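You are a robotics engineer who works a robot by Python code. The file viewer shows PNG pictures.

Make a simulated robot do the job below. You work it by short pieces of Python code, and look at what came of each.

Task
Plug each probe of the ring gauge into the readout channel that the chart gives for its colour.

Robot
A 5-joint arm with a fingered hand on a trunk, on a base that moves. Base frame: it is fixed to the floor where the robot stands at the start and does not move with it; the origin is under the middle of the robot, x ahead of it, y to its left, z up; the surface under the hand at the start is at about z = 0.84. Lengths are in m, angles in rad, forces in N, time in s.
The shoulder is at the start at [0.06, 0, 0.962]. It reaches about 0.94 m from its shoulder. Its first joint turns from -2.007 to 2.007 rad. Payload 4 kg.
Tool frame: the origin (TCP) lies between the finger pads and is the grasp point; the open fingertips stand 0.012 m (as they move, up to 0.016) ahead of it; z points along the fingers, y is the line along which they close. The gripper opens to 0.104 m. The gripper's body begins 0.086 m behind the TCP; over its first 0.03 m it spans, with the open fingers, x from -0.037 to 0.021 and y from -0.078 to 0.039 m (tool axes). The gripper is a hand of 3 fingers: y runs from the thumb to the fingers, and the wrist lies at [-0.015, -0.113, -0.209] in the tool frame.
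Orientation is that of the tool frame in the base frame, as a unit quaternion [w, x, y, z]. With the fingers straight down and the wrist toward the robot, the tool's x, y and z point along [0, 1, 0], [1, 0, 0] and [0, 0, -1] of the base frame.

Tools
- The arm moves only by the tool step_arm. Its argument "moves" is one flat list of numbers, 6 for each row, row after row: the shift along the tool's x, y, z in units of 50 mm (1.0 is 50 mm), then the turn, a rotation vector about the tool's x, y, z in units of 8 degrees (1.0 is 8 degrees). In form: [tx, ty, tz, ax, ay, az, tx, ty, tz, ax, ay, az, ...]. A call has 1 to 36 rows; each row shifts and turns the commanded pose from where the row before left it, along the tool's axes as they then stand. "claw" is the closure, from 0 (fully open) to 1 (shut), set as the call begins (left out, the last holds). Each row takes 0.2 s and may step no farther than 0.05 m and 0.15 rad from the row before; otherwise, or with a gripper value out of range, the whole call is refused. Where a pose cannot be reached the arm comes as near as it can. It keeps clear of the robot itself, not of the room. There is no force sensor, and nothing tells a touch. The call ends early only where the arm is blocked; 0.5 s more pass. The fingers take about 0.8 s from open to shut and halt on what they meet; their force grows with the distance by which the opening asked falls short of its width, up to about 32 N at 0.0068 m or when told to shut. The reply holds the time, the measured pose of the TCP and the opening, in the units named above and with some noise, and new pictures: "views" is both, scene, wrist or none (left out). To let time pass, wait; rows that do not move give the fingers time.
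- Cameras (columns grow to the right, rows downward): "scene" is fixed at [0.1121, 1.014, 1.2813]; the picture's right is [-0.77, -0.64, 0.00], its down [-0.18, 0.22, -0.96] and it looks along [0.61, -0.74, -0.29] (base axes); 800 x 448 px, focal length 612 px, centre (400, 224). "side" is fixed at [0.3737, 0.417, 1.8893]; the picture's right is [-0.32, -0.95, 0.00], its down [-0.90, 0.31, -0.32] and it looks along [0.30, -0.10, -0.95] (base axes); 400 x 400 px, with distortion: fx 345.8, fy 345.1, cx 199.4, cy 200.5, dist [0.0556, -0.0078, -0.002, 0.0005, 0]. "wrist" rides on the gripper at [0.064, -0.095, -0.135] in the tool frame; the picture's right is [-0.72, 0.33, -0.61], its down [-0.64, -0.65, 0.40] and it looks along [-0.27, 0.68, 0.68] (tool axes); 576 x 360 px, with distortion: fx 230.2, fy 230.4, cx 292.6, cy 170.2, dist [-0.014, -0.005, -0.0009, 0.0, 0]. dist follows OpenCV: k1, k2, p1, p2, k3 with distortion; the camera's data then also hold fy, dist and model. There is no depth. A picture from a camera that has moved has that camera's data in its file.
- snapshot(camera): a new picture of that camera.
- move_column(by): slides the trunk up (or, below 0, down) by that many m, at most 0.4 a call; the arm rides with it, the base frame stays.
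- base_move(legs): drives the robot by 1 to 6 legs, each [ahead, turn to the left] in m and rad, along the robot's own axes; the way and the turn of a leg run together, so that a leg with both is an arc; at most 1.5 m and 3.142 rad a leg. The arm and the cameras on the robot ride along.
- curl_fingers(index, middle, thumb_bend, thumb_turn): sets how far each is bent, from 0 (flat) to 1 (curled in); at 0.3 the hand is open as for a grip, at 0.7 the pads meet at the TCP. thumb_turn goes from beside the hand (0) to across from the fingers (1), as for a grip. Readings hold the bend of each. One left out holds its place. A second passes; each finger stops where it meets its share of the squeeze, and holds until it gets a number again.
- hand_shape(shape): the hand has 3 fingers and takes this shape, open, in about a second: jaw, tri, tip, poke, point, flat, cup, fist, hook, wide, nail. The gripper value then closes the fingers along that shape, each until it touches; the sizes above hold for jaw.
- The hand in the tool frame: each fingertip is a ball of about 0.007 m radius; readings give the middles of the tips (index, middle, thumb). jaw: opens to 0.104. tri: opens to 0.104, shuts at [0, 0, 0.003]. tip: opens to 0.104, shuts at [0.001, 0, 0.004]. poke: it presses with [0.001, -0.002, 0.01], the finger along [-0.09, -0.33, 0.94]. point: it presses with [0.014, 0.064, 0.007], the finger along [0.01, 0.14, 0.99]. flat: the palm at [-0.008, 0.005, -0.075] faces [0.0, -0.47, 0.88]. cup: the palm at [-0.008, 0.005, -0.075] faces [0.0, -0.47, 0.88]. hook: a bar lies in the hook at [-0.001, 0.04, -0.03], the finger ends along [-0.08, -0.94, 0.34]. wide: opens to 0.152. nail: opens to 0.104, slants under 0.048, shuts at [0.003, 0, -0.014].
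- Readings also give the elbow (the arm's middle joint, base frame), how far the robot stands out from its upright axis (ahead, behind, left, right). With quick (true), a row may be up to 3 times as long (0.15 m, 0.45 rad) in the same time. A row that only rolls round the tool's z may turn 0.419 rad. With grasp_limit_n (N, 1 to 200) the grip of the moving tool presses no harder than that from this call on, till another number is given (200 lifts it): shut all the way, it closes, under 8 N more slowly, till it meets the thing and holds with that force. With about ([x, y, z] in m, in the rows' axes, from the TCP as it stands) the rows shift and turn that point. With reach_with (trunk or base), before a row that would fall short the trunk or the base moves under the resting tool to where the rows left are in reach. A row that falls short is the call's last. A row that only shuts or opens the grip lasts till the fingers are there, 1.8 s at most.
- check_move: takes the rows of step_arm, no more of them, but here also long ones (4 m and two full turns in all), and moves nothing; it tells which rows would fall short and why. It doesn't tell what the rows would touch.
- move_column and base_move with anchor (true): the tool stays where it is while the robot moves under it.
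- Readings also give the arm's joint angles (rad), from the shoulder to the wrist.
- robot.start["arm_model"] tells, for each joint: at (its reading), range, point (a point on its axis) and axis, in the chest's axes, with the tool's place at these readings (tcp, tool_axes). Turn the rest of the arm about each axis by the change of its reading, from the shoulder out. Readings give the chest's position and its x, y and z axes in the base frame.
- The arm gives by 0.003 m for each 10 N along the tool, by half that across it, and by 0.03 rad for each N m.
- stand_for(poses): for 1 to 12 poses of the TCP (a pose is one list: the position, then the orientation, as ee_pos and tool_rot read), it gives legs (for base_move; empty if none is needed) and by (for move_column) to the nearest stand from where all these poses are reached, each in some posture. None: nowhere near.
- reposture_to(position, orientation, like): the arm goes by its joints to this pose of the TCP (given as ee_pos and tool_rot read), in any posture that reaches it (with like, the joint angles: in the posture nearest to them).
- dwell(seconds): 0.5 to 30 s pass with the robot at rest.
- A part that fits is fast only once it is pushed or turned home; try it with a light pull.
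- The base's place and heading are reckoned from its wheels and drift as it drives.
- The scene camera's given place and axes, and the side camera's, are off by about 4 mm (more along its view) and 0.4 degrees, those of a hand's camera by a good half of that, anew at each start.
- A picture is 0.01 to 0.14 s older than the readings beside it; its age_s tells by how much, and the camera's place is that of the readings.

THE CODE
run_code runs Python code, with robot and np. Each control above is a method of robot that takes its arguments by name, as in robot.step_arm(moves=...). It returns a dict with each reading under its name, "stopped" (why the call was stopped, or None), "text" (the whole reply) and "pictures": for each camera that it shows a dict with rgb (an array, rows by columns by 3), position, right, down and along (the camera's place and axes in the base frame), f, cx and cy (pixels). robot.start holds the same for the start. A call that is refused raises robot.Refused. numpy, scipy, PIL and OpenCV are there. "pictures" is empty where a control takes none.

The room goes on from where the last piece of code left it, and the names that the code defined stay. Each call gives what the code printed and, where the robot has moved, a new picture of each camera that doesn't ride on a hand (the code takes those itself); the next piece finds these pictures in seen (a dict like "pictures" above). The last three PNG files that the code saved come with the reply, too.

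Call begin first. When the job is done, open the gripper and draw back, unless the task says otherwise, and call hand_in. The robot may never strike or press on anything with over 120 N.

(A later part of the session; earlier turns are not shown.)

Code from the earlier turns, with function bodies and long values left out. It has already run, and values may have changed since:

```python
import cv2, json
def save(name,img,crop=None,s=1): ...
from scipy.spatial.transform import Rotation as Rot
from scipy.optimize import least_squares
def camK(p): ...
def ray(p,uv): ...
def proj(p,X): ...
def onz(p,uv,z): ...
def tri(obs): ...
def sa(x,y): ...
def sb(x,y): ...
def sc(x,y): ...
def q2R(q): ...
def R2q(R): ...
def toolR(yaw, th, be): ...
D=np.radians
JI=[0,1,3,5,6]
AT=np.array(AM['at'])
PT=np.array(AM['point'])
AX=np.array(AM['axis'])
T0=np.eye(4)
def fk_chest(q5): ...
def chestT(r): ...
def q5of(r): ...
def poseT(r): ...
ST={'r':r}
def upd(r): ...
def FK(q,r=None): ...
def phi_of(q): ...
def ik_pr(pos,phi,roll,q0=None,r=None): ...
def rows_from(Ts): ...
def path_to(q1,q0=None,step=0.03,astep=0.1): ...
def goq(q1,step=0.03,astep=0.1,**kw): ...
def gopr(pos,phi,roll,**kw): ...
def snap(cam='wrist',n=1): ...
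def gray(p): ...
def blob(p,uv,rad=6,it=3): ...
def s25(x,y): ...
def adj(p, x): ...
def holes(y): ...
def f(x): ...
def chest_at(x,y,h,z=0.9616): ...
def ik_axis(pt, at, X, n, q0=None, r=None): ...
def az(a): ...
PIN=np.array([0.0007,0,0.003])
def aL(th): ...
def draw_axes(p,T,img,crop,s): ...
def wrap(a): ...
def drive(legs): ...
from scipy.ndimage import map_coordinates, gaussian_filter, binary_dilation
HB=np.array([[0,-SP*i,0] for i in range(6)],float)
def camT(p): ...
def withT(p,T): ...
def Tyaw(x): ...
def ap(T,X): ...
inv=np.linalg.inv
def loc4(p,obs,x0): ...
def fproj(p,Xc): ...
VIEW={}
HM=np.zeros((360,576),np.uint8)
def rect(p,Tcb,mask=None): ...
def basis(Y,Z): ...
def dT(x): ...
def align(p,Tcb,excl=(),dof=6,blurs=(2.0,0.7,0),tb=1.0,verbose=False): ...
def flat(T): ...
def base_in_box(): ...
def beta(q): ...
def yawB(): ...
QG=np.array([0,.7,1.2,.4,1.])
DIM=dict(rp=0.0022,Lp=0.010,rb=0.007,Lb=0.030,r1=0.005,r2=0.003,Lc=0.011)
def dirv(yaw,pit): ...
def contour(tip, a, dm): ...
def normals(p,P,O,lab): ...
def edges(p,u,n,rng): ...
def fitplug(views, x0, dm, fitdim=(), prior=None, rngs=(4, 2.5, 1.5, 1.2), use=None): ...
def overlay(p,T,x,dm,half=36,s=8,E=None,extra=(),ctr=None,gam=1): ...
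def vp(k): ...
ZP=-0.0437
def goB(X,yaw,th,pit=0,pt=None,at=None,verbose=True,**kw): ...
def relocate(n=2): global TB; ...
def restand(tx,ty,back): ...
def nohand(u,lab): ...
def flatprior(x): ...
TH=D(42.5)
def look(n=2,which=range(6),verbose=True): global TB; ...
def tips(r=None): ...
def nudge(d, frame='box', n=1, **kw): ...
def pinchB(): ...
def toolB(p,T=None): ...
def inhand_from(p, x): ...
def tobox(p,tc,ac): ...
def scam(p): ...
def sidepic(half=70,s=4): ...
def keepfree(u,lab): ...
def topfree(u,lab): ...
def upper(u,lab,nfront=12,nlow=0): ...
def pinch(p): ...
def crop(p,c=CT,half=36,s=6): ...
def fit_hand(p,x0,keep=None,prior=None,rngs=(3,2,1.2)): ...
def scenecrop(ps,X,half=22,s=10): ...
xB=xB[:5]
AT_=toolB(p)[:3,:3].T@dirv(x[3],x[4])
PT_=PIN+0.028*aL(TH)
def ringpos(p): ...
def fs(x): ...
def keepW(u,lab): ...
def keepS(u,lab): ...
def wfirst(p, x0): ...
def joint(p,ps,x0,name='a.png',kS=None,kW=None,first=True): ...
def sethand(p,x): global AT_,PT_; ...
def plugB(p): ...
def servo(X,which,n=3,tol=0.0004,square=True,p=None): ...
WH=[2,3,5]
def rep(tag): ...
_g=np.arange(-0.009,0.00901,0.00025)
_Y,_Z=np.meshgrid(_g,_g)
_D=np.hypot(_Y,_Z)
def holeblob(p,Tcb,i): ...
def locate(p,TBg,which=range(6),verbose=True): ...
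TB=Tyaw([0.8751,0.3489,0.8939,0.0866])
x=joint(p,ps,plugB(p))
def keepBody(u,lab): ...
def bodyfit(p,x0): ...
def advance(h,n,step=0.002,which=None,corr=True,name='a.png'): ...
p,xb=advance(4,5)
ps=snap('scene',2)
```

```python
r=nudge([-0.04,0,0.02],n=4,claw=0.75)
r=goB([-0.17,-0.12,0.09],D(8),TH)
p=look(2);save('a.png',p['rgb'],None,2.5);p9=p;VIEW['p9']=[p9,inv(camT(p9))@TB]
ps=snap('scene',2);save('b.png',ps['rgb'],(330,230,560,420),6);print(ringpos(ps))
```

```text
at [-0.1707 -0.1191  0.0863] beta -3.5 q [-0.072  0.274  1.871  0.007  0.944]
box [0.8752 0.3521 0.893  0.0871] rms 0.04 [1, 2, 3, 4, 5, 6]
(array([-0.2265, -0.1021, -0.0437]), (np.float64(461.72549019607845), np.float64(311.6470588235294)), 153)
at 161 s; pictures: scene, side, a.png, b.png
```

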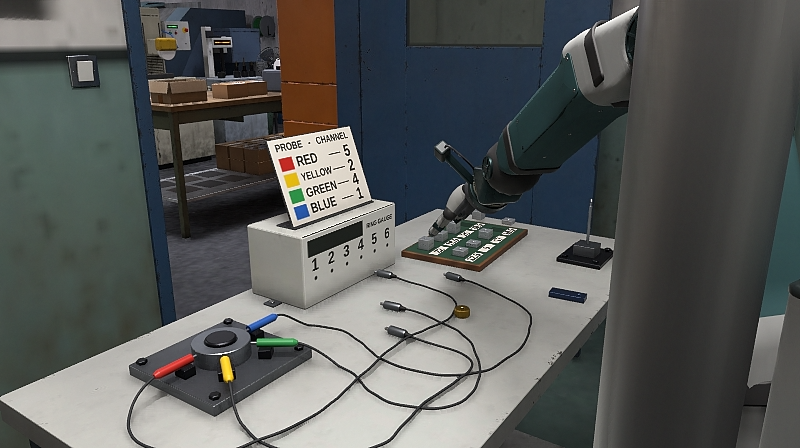

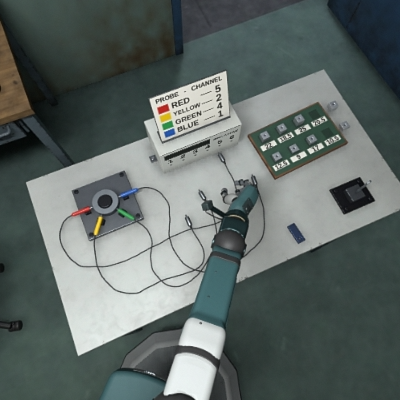

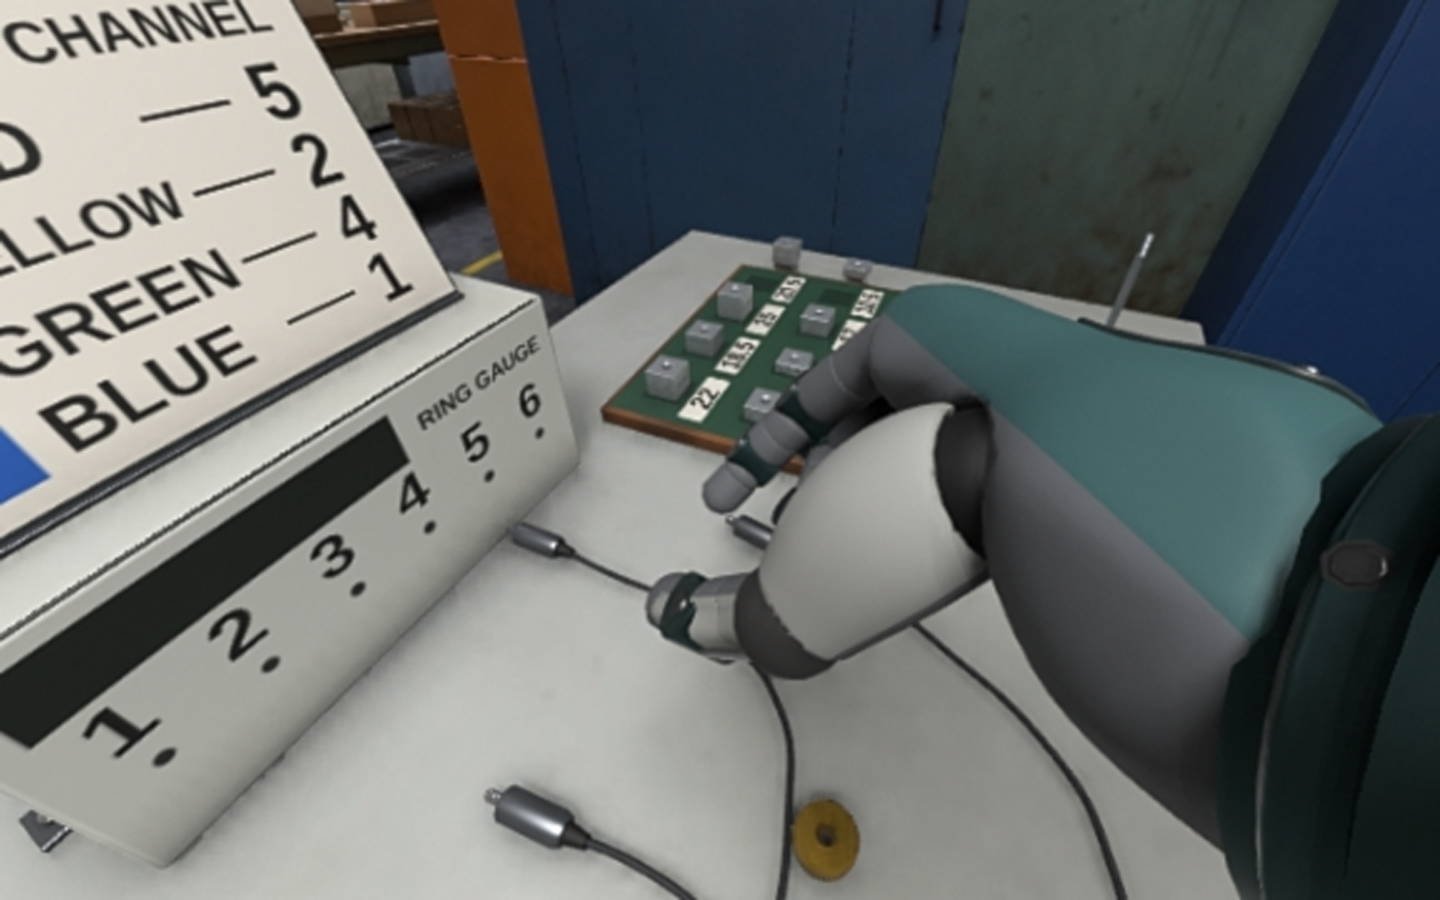

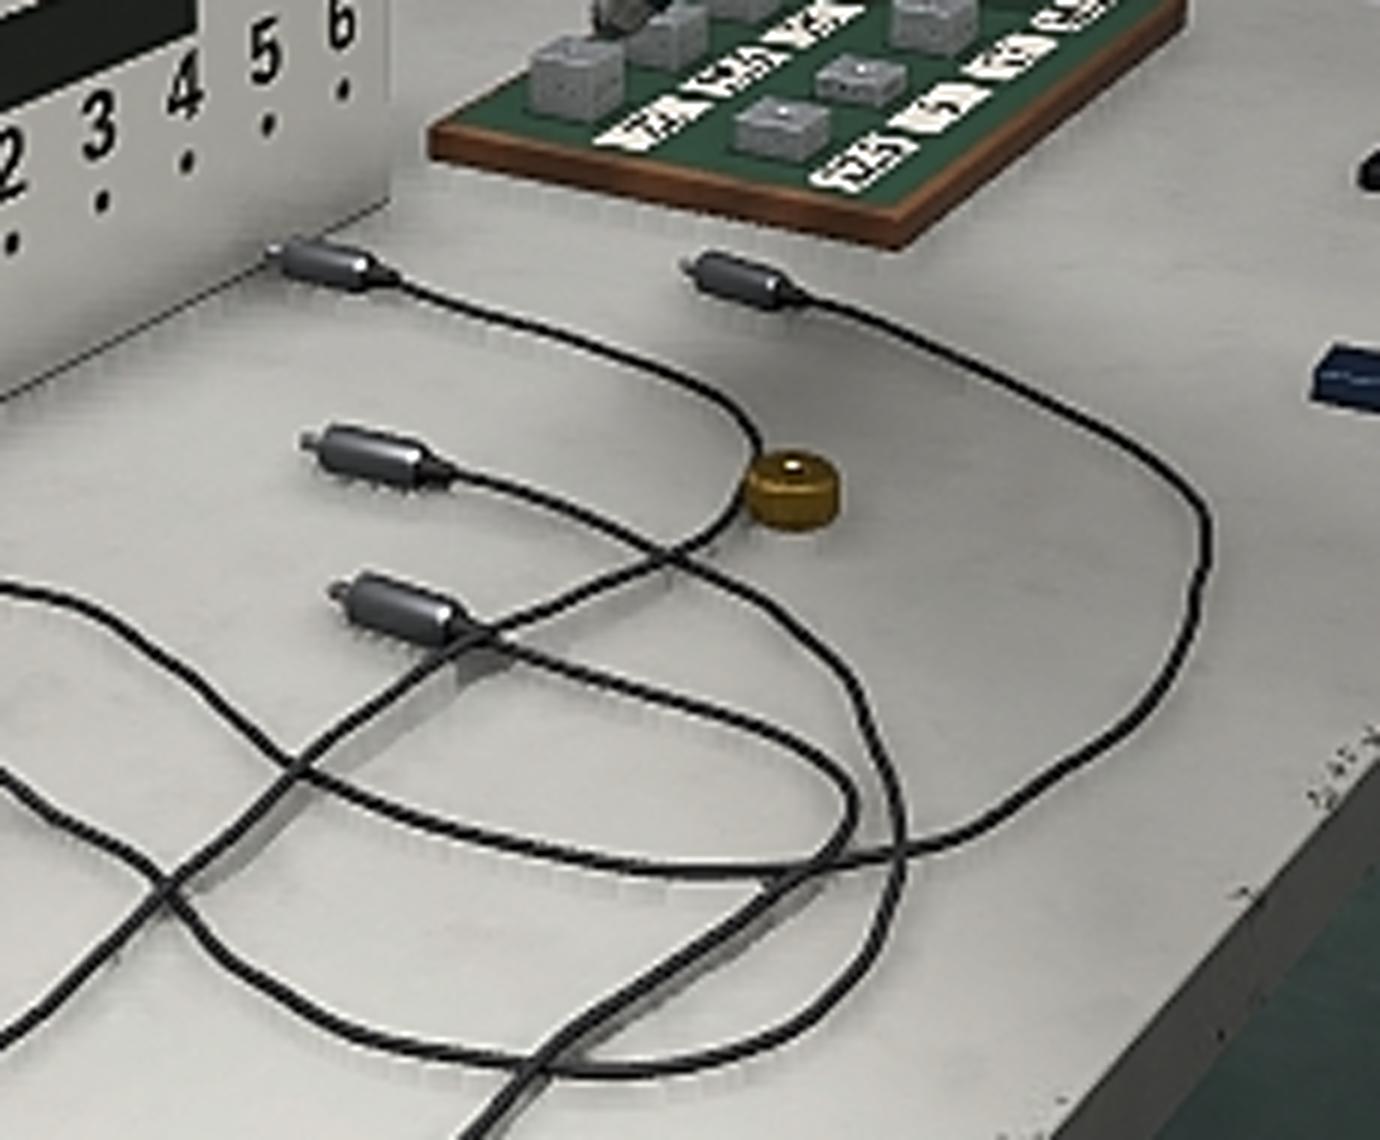

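```python
def pose_tb(X,th,be):
    # yaw that gives the wanted roll
    def f(y):
        q,e=ik_axis(PIN,aL(th),ap(TB,X),az(yawB()+y[0]),QG);return [beta(q)-be]
    return least_squares(f,[0.1],diff_step=1e-2,x_scale=0.1).x[0]
XS=np.array([-0.095,-0.112,-0.036])
def touchtest(th,be,n=9,dz=0.0015):
    global TH
    TH=th;yw=pose_tb(XS,th,be)
    goB(XS+[0,0,0.02],yw,th);goB(XS,yw,th,step=0.01)
    for i in range(n):
        r=upd(robot.dwell(seconds=0.5));p=look(1,verbose=False);t=ap(toolB(p),np.array(r['fingertips']))
        print(i,'pinch z %.1f index %.1f thumb %.1f'%(pinch(p)[2]*1e3,t[0,2]*1e3,t[2,2]*1e3),r['fingertips'][0],r['fingertips'][2])
        if i<n-1: nudge([0,0,-dz])
    im=crop(p,(280,215),40,6)
    nudge([0,0,0.02],n=3);return im
r=upd(robot.step_arm(moves=[0]*6,claw=0.84))
ims=[touchtest(D(42),12,7),touchtest(D(42),-12,7)]
save('a.png',np.hstack(ims))
```

```text
at [-0.0992 -0.1123 -0.0111] beta 12.0 q [-0.15   0.576  1.621  0.159  1.176]
at [-0.0924 -0.1141 -0.0332] beta 12.0 q [-0.152  0.623  1.611  0.119  1.176]
0 pinch z -32.9 index -36.6 thumb -30.0 [0.0005, 0.0154, 0.0036] [-0.0001, -0.0162, 0.0029]
1 pinch z -34.1 index -37.9 thumb -31.3 [0.0005, 0.0154, 0.0036] [-0.0001, -0.0162, 0.0029]
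2 pinch z -36.0 index -39.7 thumb -33.1 [0.0005, 0.0154, 0.0036] [-0.0001, -0.0162, 0.0029]
3 pinch z -38.1 index -41.8 thumb -35.3 [0.0005, 0.0154, 0.0036] [-0.0001, -0.0162, 0.0029]
4 pinch z -38.7 index -42.4 thumb -35.8 [0.0005, 0.0154, 0.0036] [-0.0001, -0.0162, 0.0029]
5 pinch z -39.4 index -42.8 thumb -36.3 [0.0006, 0.0136, 0.0038] [0.0004, -0.0169, 0.0031]
6 pinch z -39.5 index -42.9 thumb -36.3 [0.0006, 0.0136, 0.0038] [0.0004, -0.0169, 0.0031]
at [-0.0952 -0.1105 -0.0158] beta -12.0 q [-0.155  0.578  1.794 -0.33   0.824]
at [-0.0972 -0.112  -0.0353] beta -12.0 q [-0.152  0.613  1.805 -0.374  0.826]
0 pinch z -34.3 index -32.1 thumb -38.1 [0.0, 0.0148, 0.0036] [0.0004, -0.0169, 0.0031]
1 pinch z -36.0 index -33.8 thumb -39.9 [0.0, 0.0148, 0.0036] [0.0004, -0.0169, 0.0031]
2 pinch z -36.7 index -34.5 thumb -40.2 [0.0, 0.0148, 0.0036] [0.0, -0.016, 0.0026]
3 pinch z -37.7 index -35.5 thumb -40.7 [0.0, 0.0148, 0.0036] [0.0008, -0.0144, 0.003]
4 pinch z -37.5 index -35.3 thumb -41.9 [0.0, 0.0148, 0.0036] [-0.0003, -0.0162, 0.0034]
5 pinch z -38.1 index -35.8 thumb -41.0 [0.0, 0.0148, 0.0036] [0.0005, -0.0157, 0.0023]
6 pinch z -38.0 index -35.8 thumb -40.1 [0.0, 0.0148, 0.0036] [0.0011, -0.0152, 0.0019]
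at 183 s; pictures: scene, side, a.png
```

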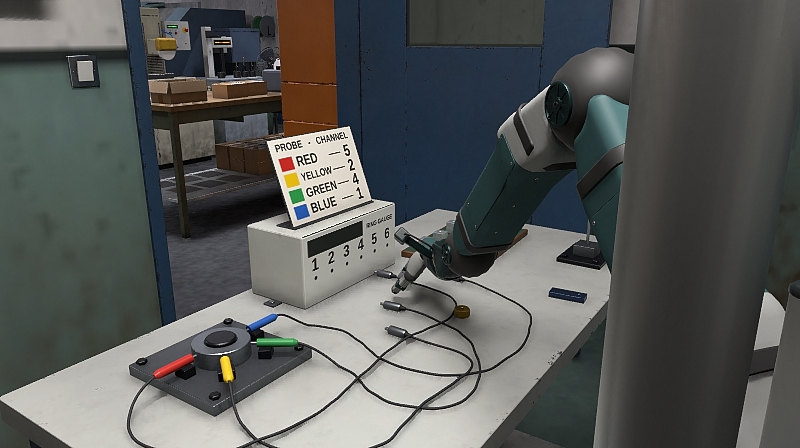

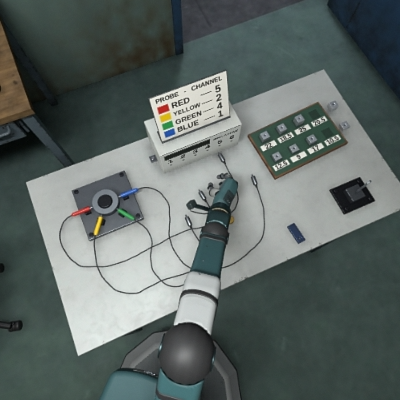

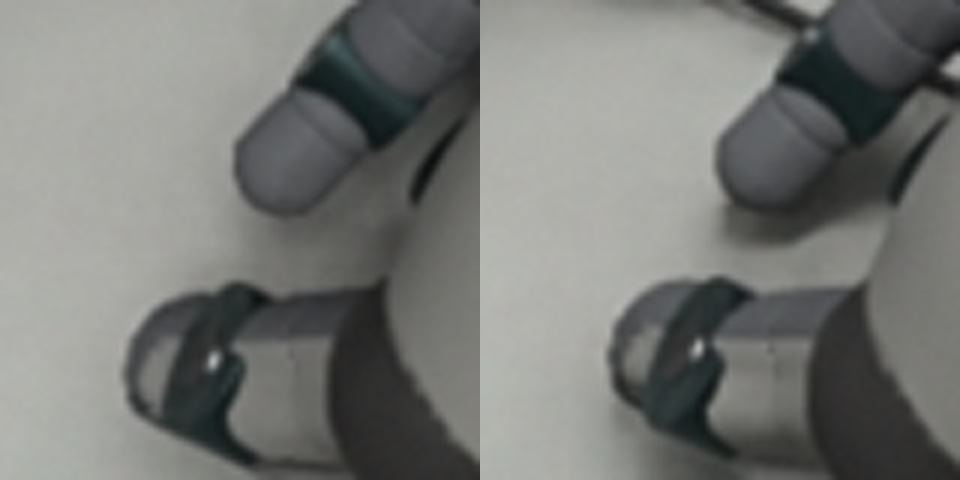

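```python
print(ringpos(snap('scene')))
r=goB([-0.16,-0.08,0.12],D(10),D(40))
def tuck():
    T=chestT(ST['r']);return gopr(ap(T,[0.50,0,0.19]),2.55,0.0)
r=gopr(ap(TB,[-0.25,-0.05,0.22]),2.5,0.4)
r=tuck()
r=drive([[-0.13,0]]);b=base_in_box()
r=drive([[0,wrap(-np.pi/2-b[2])*1.03]]);print(base_in_box())
r=drive([[0.45,0]]);print(base_in_box())
p=snap();save('a.png',p['rgb'],None,2.5);pf=p
```

```text
(array([-0.2265, -0.1022, -0.0437]), (np.float64(461.73376623376623), np.float64(311.64285714285717)), 154)
at [-0.1596 -0.0822  0.119 ] beta 2.4 q [-0.127  0.22   1.792  0.246  0.984]
at [0.6298, 0.2786, 1.1128] err mm [-1.3 -1.3  1. ] dq [ 0.004  0.    -0.003  0.004 -0.004]
at [0.5131, 0.2843, 1.15] err mm [ 0.6  2.1 -1.4] dq [-0.006 -0.004  0.007 -0.     0.005]
base [0.0352, 0.6931, -0.723] None
base [0.034, 0.6917, -1.496] None
[-0.8111  0.4096 -1.5786]
base [0.0731, 0.2486, -1.507] None
[-0.8087 -0.0352 -1.5896]
at 195 s; pictures: scene, side, a.png
```

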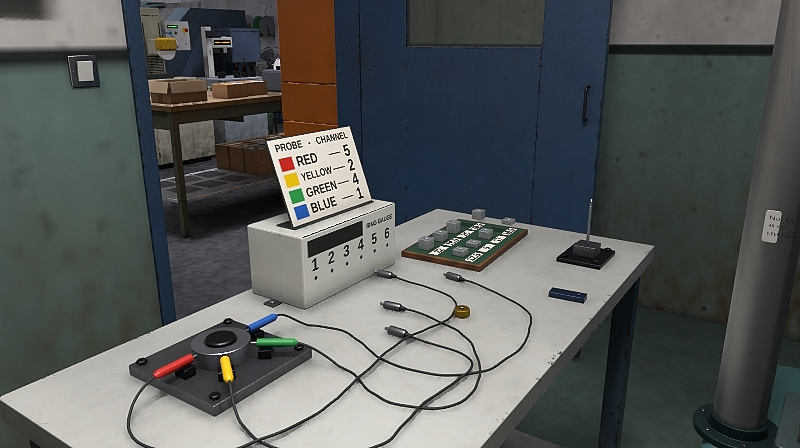

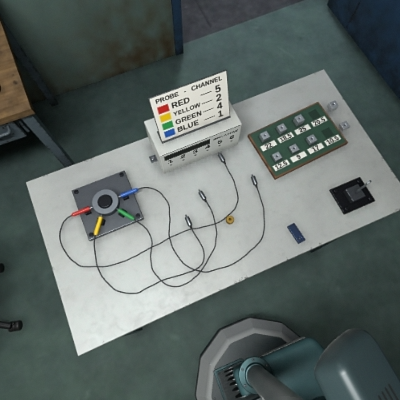

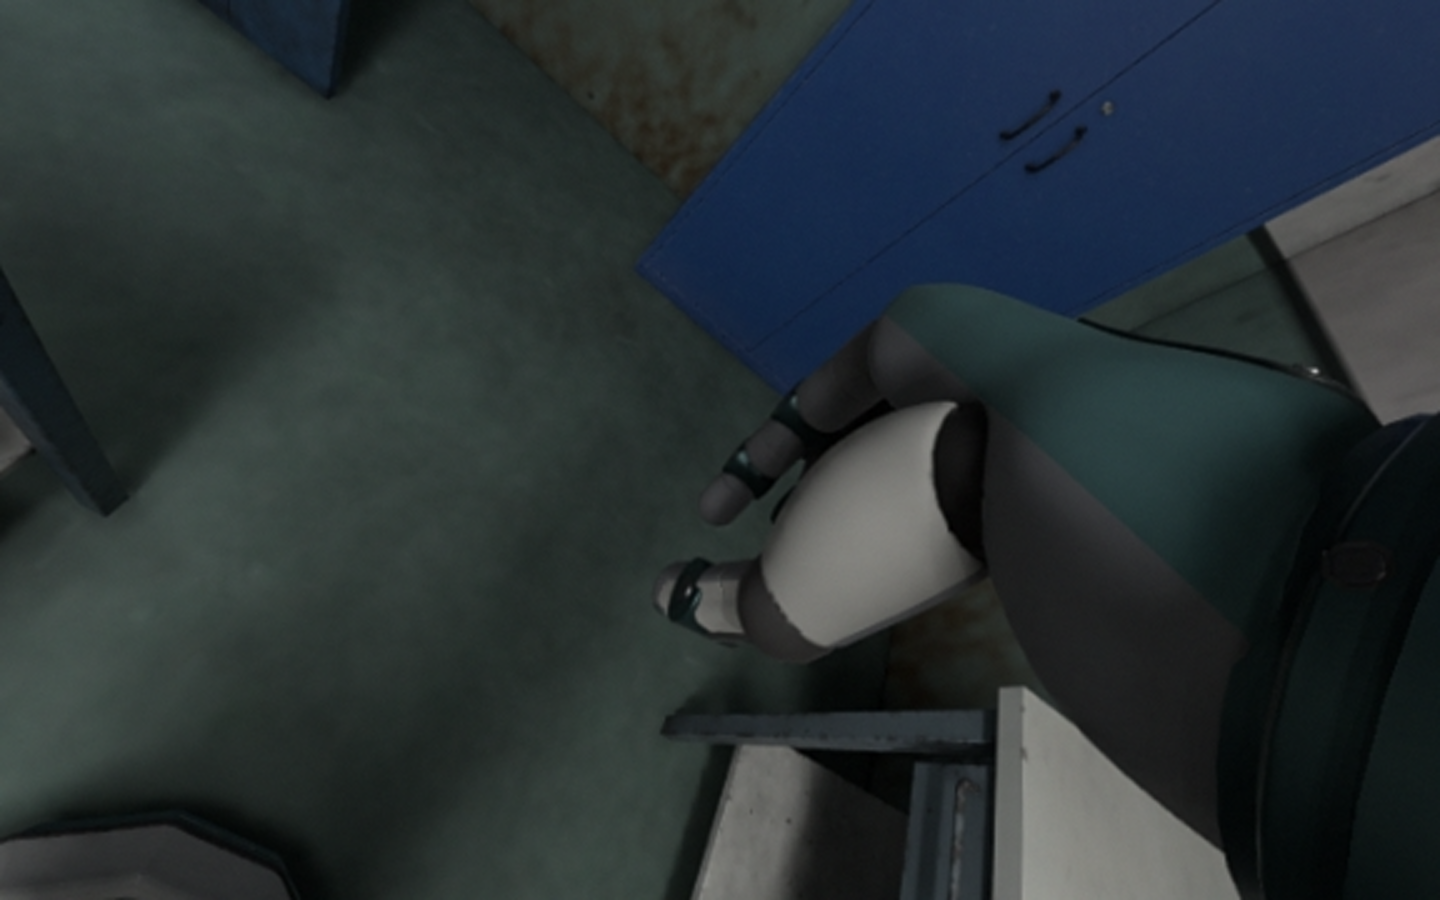

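```python
def fl(p,uv,z=0): return ap(inv(TB),onz(p,s25(*uv),z))[:2]
for nm,uv in [('our leg',(107,517)),('our leg2',(130,498)),('bench leg',(665,732)),('cab corner',(636,268)),('cab',(790,395)),('door',(329,98)),('wall',(888,680)),('base',(180,815))]: print(nm,fl(pf,uv))
for z in [0.75,0.85,0.95]: print(z,'bench top',fl(pf,(1022,688),z),fl(pf,(1020,895),z),fl(pf,(1220,845),z))
print(ap(inv(TB),pf['position']))
T=chestT(ST['r'])
r=gopr(ap(T,[0.42,-0.18,0.25]),2.6,0.0)
p=snap();save('a.png',p['rgb'],None,2.5);pf2=p
```

```text
our leg [-0.3615 -0.5865]
our leg2 [-0.3617 -0.6259]
bench leg [-1.4472 -0.7327]
cab corner [-0.758  -1.8427]
cab [-1.4317 -1.872 ]
door [ 0.0622 -1.5771]
wall [-2.1219 -1.1798]
base [-0.7365 -0.2962]
0.75 bench top [-1.6248 -0.885 ] [-1.6291 -0.6062] [-2.3297 -0.886 ]
0.85 bench top [-1.4626 -0.8041] [-1.4661 -0.5768] [-2.0374 -0.805 ]
0.95 bench top [-1.3004 -0.7232] [-1.3031 -0.5474] [-1.745  -0.7239]
[-0.7462 -0.4469  0.3999]
at [-0.0805, -0.177, 1.2138] err mm [0.5 3.4 0.9] dq [ 0.003 -0.004  0.     0.005 -0.005]
at 197 s; pictures: scene, side, a.png
```

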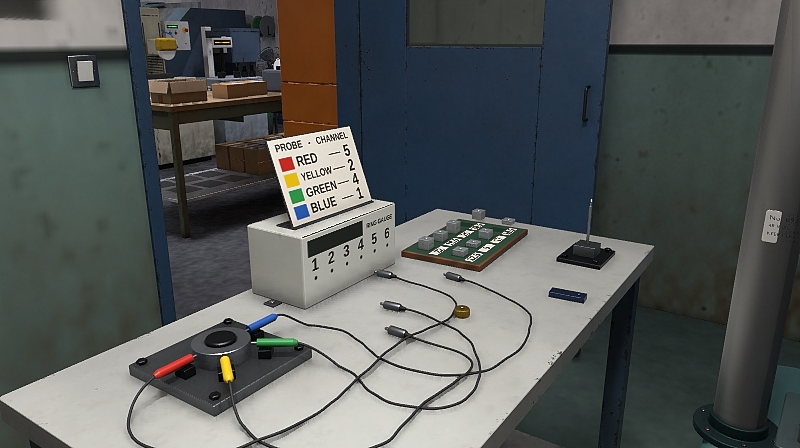

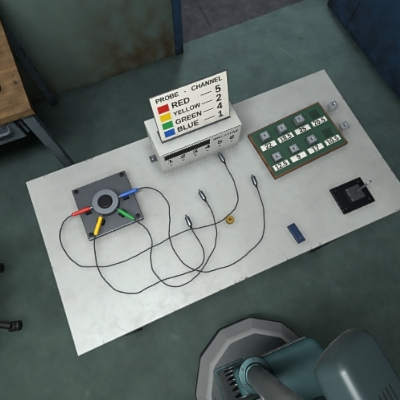

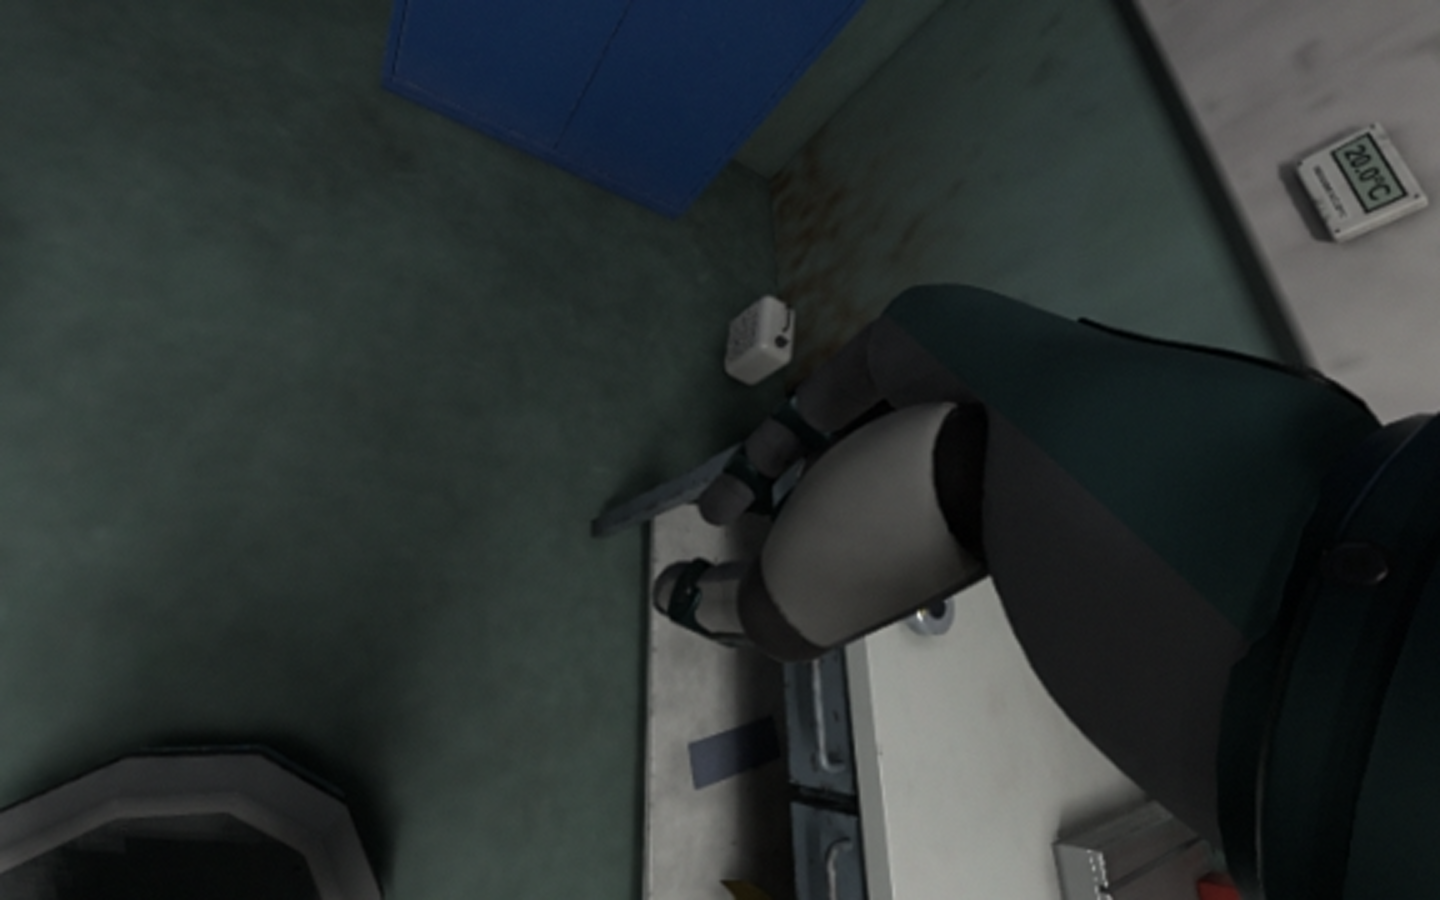

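```python
r=tuck()
r=drive([[0.71,0]]);b=base_in_box();print(b)
r=drive([[0,wrap(D(45)-b[2])*1.04]]);print(base_in_box())
PINN=np.array([0.0025,0,-0.0148])
def aR(th): return np.array([-np.cos(th),0,np.sin(th)])
QR=np.array([0,.7,1.2,.4,-1.])
q,e=ik_axis(PINN,aR(D(35)),ap(TB,[-0.24,-0.20,0.22]),TB[:3,:3]@dirv(D(-5),D(-25)),QR);print(q,e)
r=goq(q)
p=snap(n=2);save('a.png',p['rgb'],None,2.5);print(proj(p,ap(TB,HB))*2.5)
```

```text
at [0.1031, -0.2488, 1.1508] err mm [-1.  -0.3 -1.9] dq [ 0.003  0.003 -0.002 -0.003  0.   ]
base [0.1189, -0.455, -1.514] None
[-0.8211 -0.7402 -1.5966]
base [0.1195, -0.4532, 0.866] None
[-0.8203 -0.7384  0.7834]
[ 0.0311  0.954   0.2147  1.27   -0.6848] 0.235249713673481
[[717.8983 427.4609]
 [706.1406 466.0256]
 [693.4616 507.6134]
 [679.7558 552.5703]
 [664.9038 601.2896]
 [648.7704 654.2158]]
at 212 s; pictures: scene, side, a.png
```

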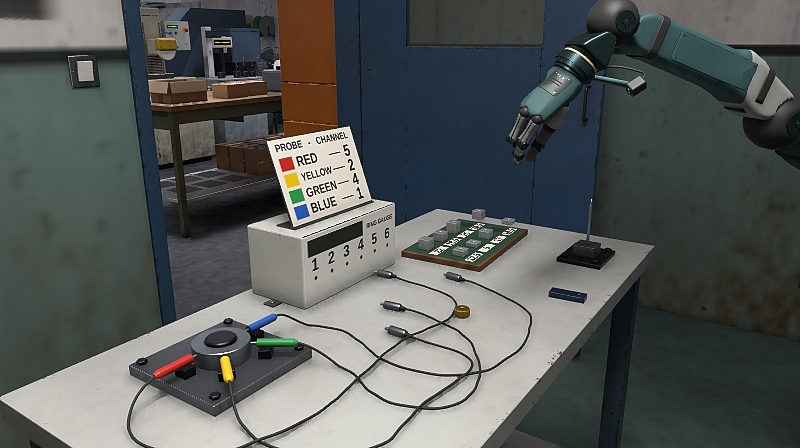

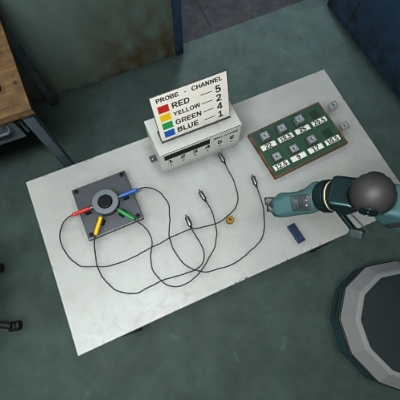

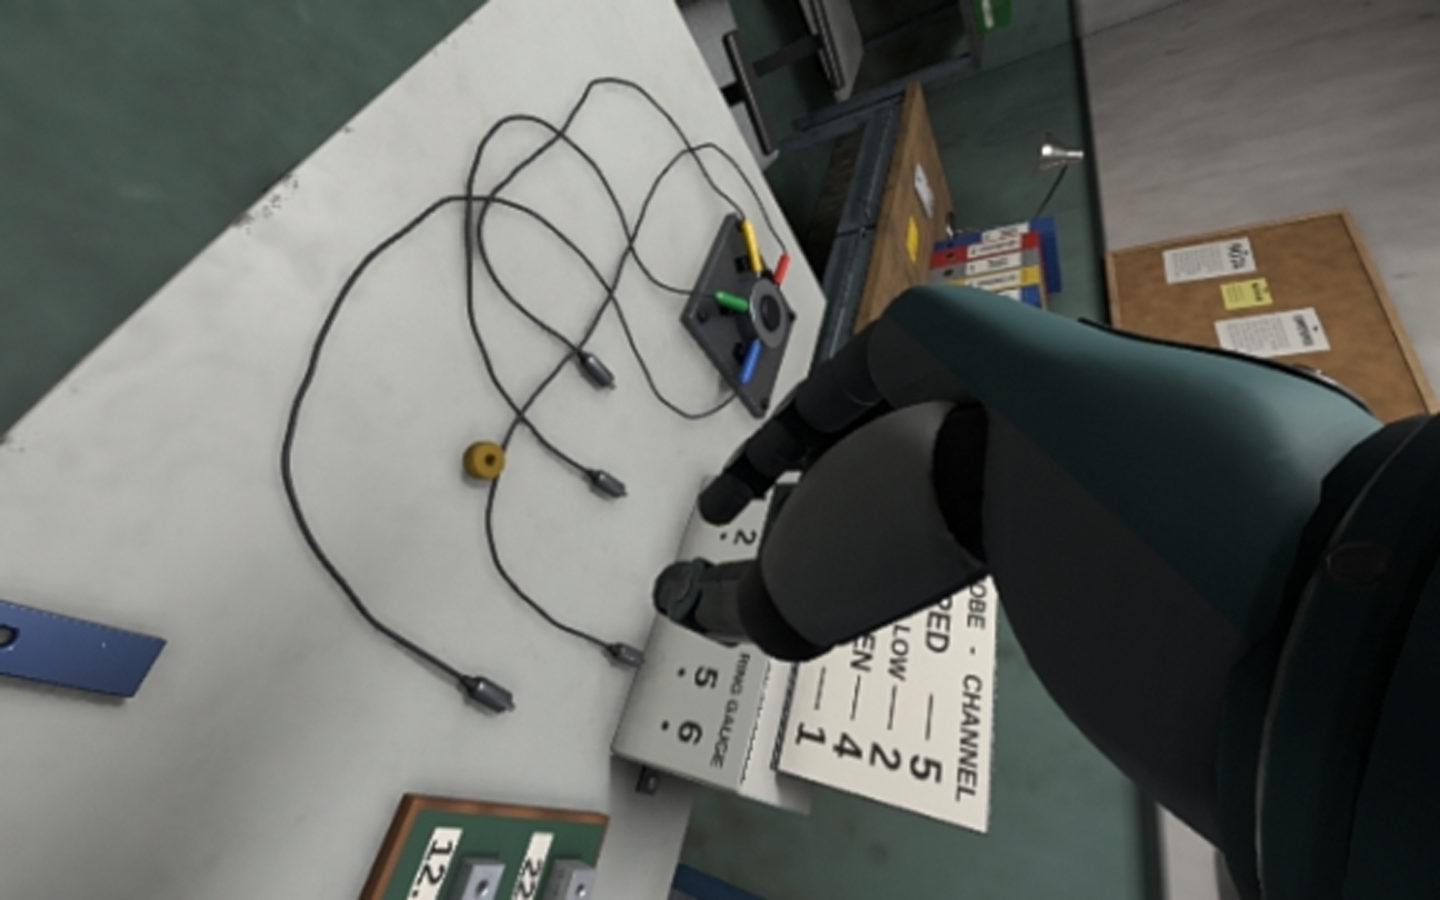

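```python
ob={i:blob(p,s25(*u),4) for i,u in {1:(723,536),4:(681,672),5:(665,725)}.items()}
x,e=loc4(p,ob,[*TB[:3,3],yawB()]);print(x,e);TB=Tyaw(x)
T=align(p,inv(camT(p))@TB,dof=4,blurs=(0.7,0),verbose=True);TB=flat(camT(p)@T);print('base',base_in_box())
p10=p;VIEW['p10']=[p10,inv(camT(p10))@TB]
xC,sd,e,E=fitplug([(*VIEW['p9'],nohand),(*VIEW['p10'],nohand)],[-0.006,-0.168,ZP,0,0],DIM,prior=flatprior);print(xC,e)
xD,sd,e,E2=fitplug([(*VIEW[k],nohand) for k in['p1','p3','p10']],[-0.113,-0.229,ZP,D(-5),0],DIM,prior=flatprior);print(xD,e)
save('a.png',np.hstack([overlay(*VIEW['p9'],xC,DIM,half=24,s=10,E=E[0]),overlay(*VIEW['p10'],xC,DIM,half=24,s=10,E=E[1]),overlay(*VIEW['p10'],xD,DIM,half=24,s=10,E=E2[2])]))
def chestB(x,y,h,z=None):
    T=TB@Tyaw([x,y,0,h]);return chest_at(T[0,3],T[1,3],np.arctan2(T[1,0],T[0,0]),z or ST['r']['chest position'][2])
def levelyaw(X,th,ch=None,be=0):
    def sol(y): return ik_axis(PINN,aR(th),ap(TB,X),az(yawB()+y),QR,ch)
    lo,hi=D(-70),D(30);best=None
    for y in np.arange(D(-60),D(25),D(1)):
        q,e=sol(y)
        if e>1e-3: continue
        b=-np.degrees(np.arcsin(FK(q,ch)[2,1]))
        if best is None or abs(b-be)<abs(best[1]-be): best=(y,b,q)
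    return best
b=base_in_box()
for fw in [0.12,0.15]:
    st=(b[0]+fw*np.cos(b[2]),b[1]+fw*np.sin(b[2]),b[2]);ch=chestB(*st);print('stand',np.round(st,3))
    for nm,xx in [('C',xC),('B',xB),('D',xD)]:
        X=xx[:3]-0.026*dirv(xx[3],0);o=levelyaw(X,D(44),ch)
        if o: print(nm,'plug yaw %.1f level yaw %.1f b %.1f'%(np.degrees(xx[3]),np.degrees(o[0]),o[1]),o[2])
```

```text
[0.9379 0.3115 0.8889 0.0307] 0.017256916468088173
align [-0.0041 -0.0004  0.0029  0.      0.      0.0012] sg 8.72 n 1803
base [-0.8383 -0.7378  0.8331]
[ 0.001  -0.1662 -0.0435  0.051  -0.0097] 0.1643759286539799
[-0.116  -0.2326 -0.0421 -0.1252 -0.0282] 0.33583717224301785
stand [-0.758 -0.649  0.833]
C plug yaw 2.9 level yaw -14.0 b 0.3 [ 0.2539  1.0357  0.9297  0.221  -1.0177]
B plug yaw 6.2 level yaw -4.0 b -0.3 [ 0.0747  0.9933  1.0143  0.1716 -1.0095]
D plug yaw -7.2 level yaw -13.0 b 0.3 [ 0.2363  0.6392  1.6651 -0.1181 -1.0174]
stand [-0.737 -0.627  0.833]
C plug yaw 2.9 level yaw -15.0 b -0.6 [ 0.2639  0.9233  1.1487  0.1029 -1.0047]
B plug yaw 6.2 level yaw -4.0 b 0.0 [ 0.0774  0.8902  1.2075  0.0857 -1.0142]
D plug yaw -7.2 level yaw -14.0 b -0.5 [ 0.2474  0.5714  1.7921 -0.1871 -1.0064]
at 212 s; pictures: a.png
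```

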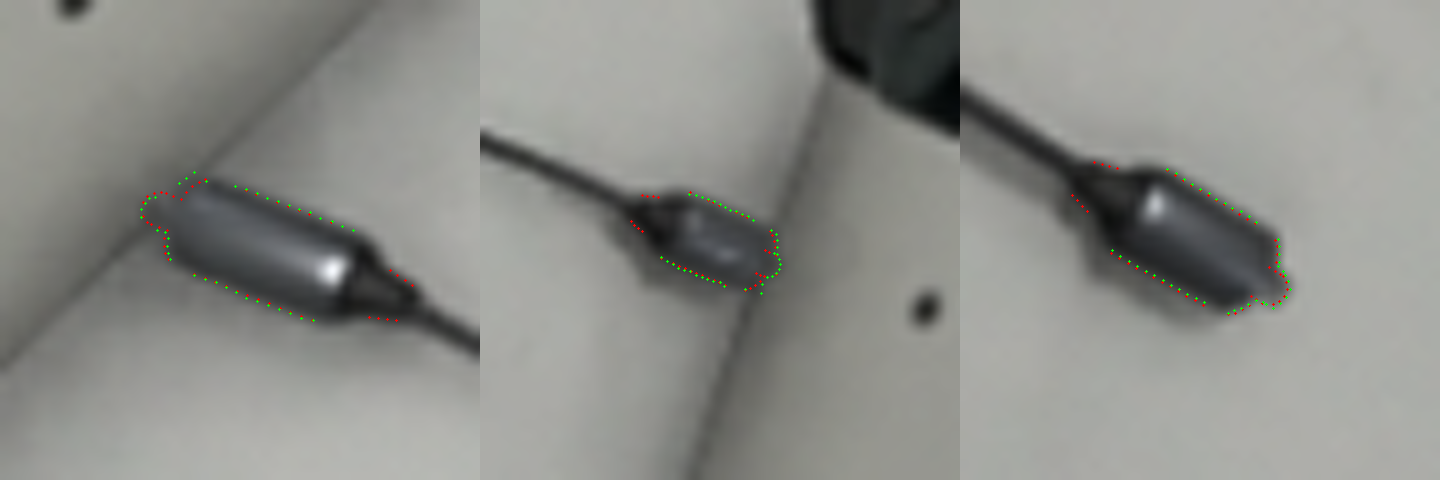

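```python
ROD=tri([(vp('p7'),s25(1250,193)),(vp('p8'),s25(1143,122)),(vp('p9'),s25(1149,235)),(vp('p6'),s25(1037,198))]);print(ROD);ROD=ROD[0]
def armpts(q):
    T=np.eye(4);pts=[]
    for k,j in enumerate(JI):
        pts.append(ap(T,PT[j]));R=Rot.from_rotvec(AX[j]/np.linalg.norm(AX[j])*(q[k]-AT[j])).as_matrix()
        M=np.eye(4);M[:3,:3]=R;M[:3,3]=PT[j]-R@PT[j];T=T@M
    Tt=T@T0;pts+= [ap(Tt,[0.064,-0.095,-0.135]),ap(Tt,[0.072,-0.115,-0.155])]
    return ap(inv(TB)@chestT(ST['r']),np.array(pts))  # base, shoulder, elbow, wrist, roll, cam, cam back
def segd(a,b,c,d):
    s=np.linspace(0,1,40);A=a+s[:,None]*(b-a);B=c+s[:,None]*(d-c);return np.linalg.norm(A[:,None]-B[None],axis=2).min()
def clear(q):
    P=armpts(q);r0=np.array([ROD[0],ROD[1],-0.05])
    return dict(rod=round(min(segd(P[1],P[2],r0,ROD),segd(P[2],P[3],r0,ROD),segd(P[3],P[4],r0,ROD)),3),rodcam=round(segd(P[5],P[6],r0,ROD),3),cam=np.round(P[5],3),wrist=np.round(P[3],3))
r=drive([[0.14,0]])
r=upd(robot.hand_shape(shape='nail'))
PIN=PINN
def aL(th): return aR(th)   # from here on the plug points along the tool's -x
QG=QR;TH=D(44)
q,e=ik_axis(PIN,aR(TH),ap(TB,[-0.10,-0.18,0.07]),az(yawB()+D(-10)),QR);print(q,e,clear(q))
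r=goB([-0.10,-0.18,0.07],D(-10),TH,claw=0.74,fresh=True)
p=snap(n=2);save('a.png',p['rgb'],None,2.5);print(proj(p,ap(TB,HB))*2.5,r['fingertips'])
```

```text
(array([-0.3091, -0.4864,  0.0764]), [array([-0.1,  0.1]), array([-0.2, -0.2]), array([ 0.7, -0.2]), array([-0.2,  0.2])])
base [0.2114, -0.3484, 0.87] None
[ 0.2184  0.6236  1.3192  0.2894 -1.0721] 1.527837259096554e-05 {'rod': np.float64(0.244), 'rodcam': np.float64(0.233), 'cam': array([-0.242, -0.248,  0.12 ]), 'wrist': array([-0.238, -0.26 ,  0.229])}
at [-0.0979 -0.1795  0.0709] beta 3.9 q [ 0.218  0.621  1.319  0.29  -1.075]
[[759.946  322.5609]
 [735.5281 369.9593]
 [707.6211 424.1341]
 [675.4528 486.5853]
 [638.0207 559.2626]
 [594.0199 644.7081]] [[0.0017, 0.0196, -0.0137], [-0.0091, -0.004, -0.0476], [0.0023, -0.0206, -0.0151]]
at 217 s; pictures: scene, side, a.png
```

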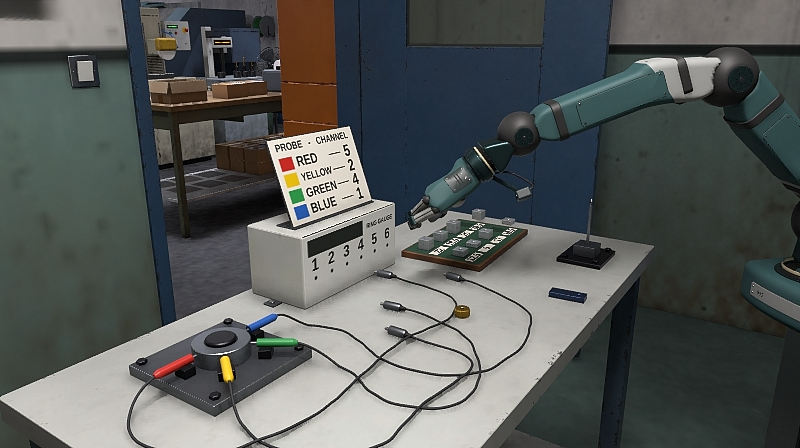

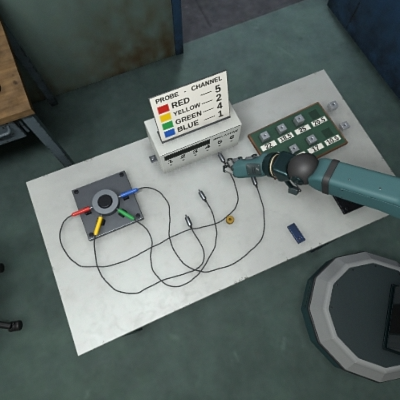

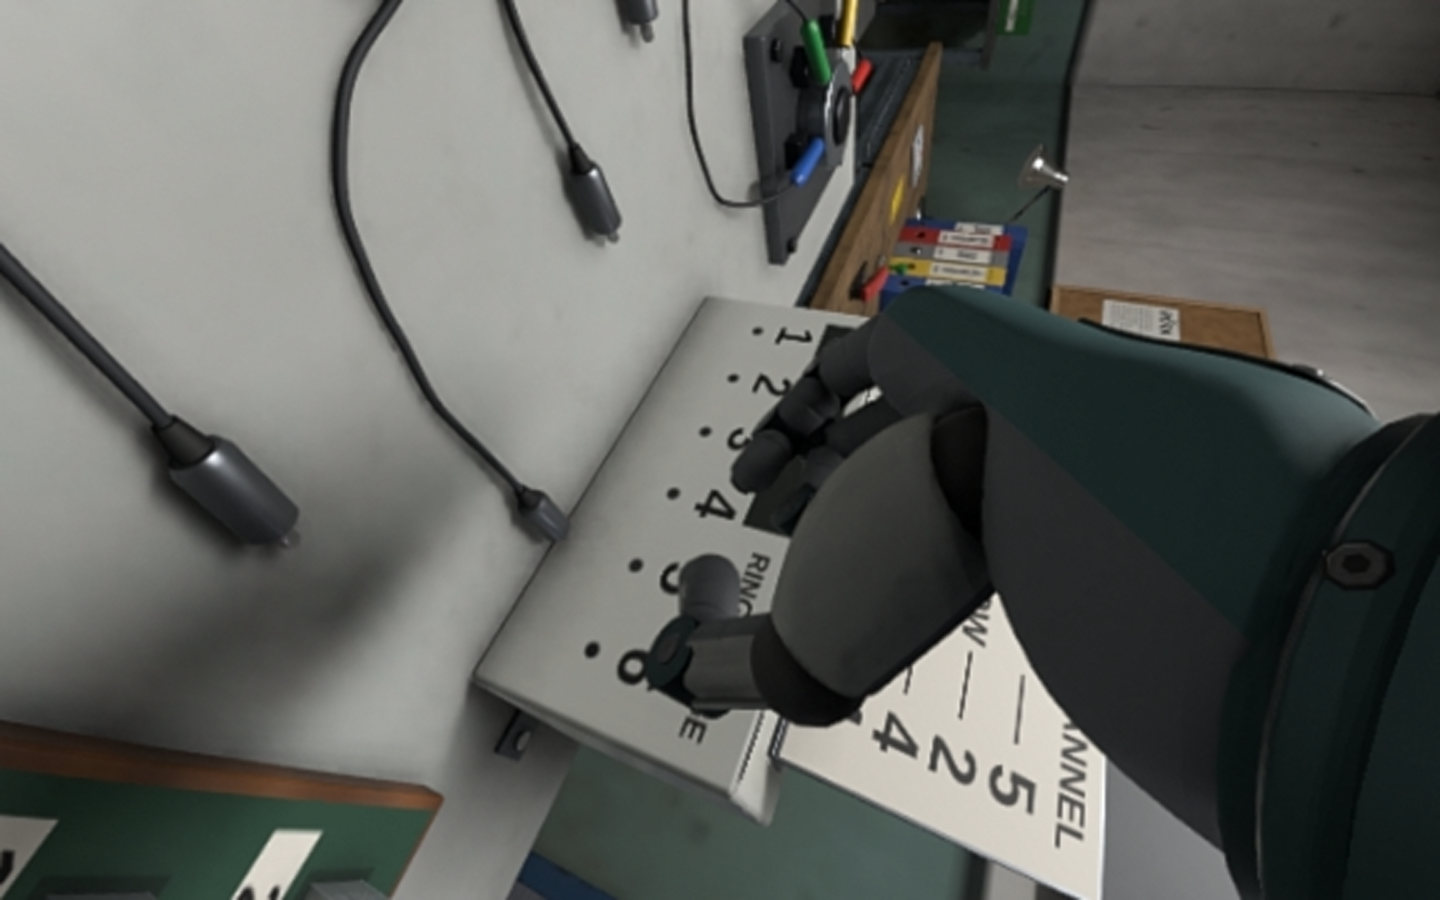

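```python
ob={i:blob(p,s25(*u),5) for i,u in enumerate([(757,330),(733,378),(705,431),(673,493),(636,565),(592,650)])}
x,e=loc4(p,ob,[*TB[:3,3],yawB()]);TB=Tyaw(x);TB,e=locate(p,TB);print('base',base_in_box())
HM[:]=0
cv2.fillPoly(HM,[np.round(np.array([s25(*u) for u in [(635,690),(640,630),(670,560),(720,470),(790,370),(880,270),(1440,300),(1440,900),(1200,900),(1000,700),(830,740),(700,730)]])).astype(np.int32)],1)
VIEW['p11']=[p,inv(camT(p))@TB]
xC,sd,e,E=fitplug([(*VIEW['p9'],nohand),(*VIEW['p11'],nohand)],xC,DIM,prior=flatprior);print(xC,e)
xD,sd,e,E2=fitplug([(*VIEW[k],nohand) for k in['p1','p3','p11']],[-0.113,-0.229,ZP,D(-5),0],DIM,prior=flatprior);print(xD,e)
xB2,sd,e,E3=fitplug([(*VIEW[k],nohand) for k in['p9','p11']],xB,DIM,prior=flatprior);print(xB2,e)
XC=xC[:3]-0.027*dirv(xC[3],0)
for be in (0,3,6):
    o=levelyaw(XC,TH,be=be);print(np.degrees(o[0]),o[1],o[2],clear(o[2]))
YC=levelyaw(XC,TH,be=3)[0]
r=goB(XC+[-0.01,0,0.05],YC,TH,claw=0.72);p=look(1)
r=goB(XC+[0,0,0.02],YC,TH,step=0.012);r=upd(robot.dwell(seconds=0.5))
p=snap(n=2);print(pinch(p),XC,ap(toolB(p),np.array(r['fingertips'])))
save('a.png',overlay(p,inv(camT(p))@TB,xC,DIM,half=70,s=7,ctr=(290,215),gam=0.6,extra=proj(p,ap(TB@toolB(p),np.array(r['fingertips'])))))
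ps=snap('scene',2);save('b.png',scenecrop(ps,XC+[-0.01,0,0.02],40,10))
```

```text
box [0.9395 0.3098 0.8892 0.0255] rms 0.022 [1, 2, 3, 4, 5, 6]
base [-0.7448 -0.6396  0.8445]
[ 0.0002 -0.1659 -0.0432  0.0541 -0.014 ] 0.1456624051016525
[-0.1158 -0.2331 -0.0429 -0.1259 -0.0324] 0.2557631581112575
[-0.0964 -0.0526 -0.042   0.1034 -0.0029] 0.22469160192557822
-13.99999999999993 0.5720595019292727 [ 0.2645  0.979   1.0427  0.1685 -1.0218] {'rod': np.float64(0.171), 'rodcam': np.float64(0.268), 'cam': array([-0.174, -0.228,  0.001]), 'wrist': array([-0.173, -0.246,  0.11 ])}
-12.999999999999929 2.4492949483186566 [ 0.2635  0.9873  1.0162  0.2105 -1.0497] {'rod': np.float64(0.172), 'rodcam': np.float64(0.268), 'cam': array([-0.172, -0.229,  0.005]), 'wrist': array([-0.17 , -0.244,  0.114])}
-10.999999999999927 5.877055562063886 [ 0.2617  1.0044  0.9657  0.2863 -1.1033] {'rod': np.float64(0.172), 'rodcam': np.float64(0.267), 'cam': array([-0.169, -0.231,  0.01 ]), 'wrist': array([-0.165, -0.24 ,  0.12 ])}
at [-0.0346 -0.167   0.0029] beta 1.7 q [ 0.258  0.902  1.04   0.267 -1.038]
box [0.9404 0.3097 0.8904 0.0265] rms 0.044 [1, 2]
at [-0.0276 -0.167  -0.0224] beta 2.7 q [ 0.264  0.962  1.002  0.246 -1.049]
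[-0.0273 -0.168  -0.023 ] [-0.0267 -0.1673 -0.0432] [[-0.0211 -0.147  -0.0245]
 [-0.0419 -0.1674  0.0088]
 [-0.0326 -0.1898 -0.0224]]
at 219 s; pictures: scene, side, a.png, b.png
```

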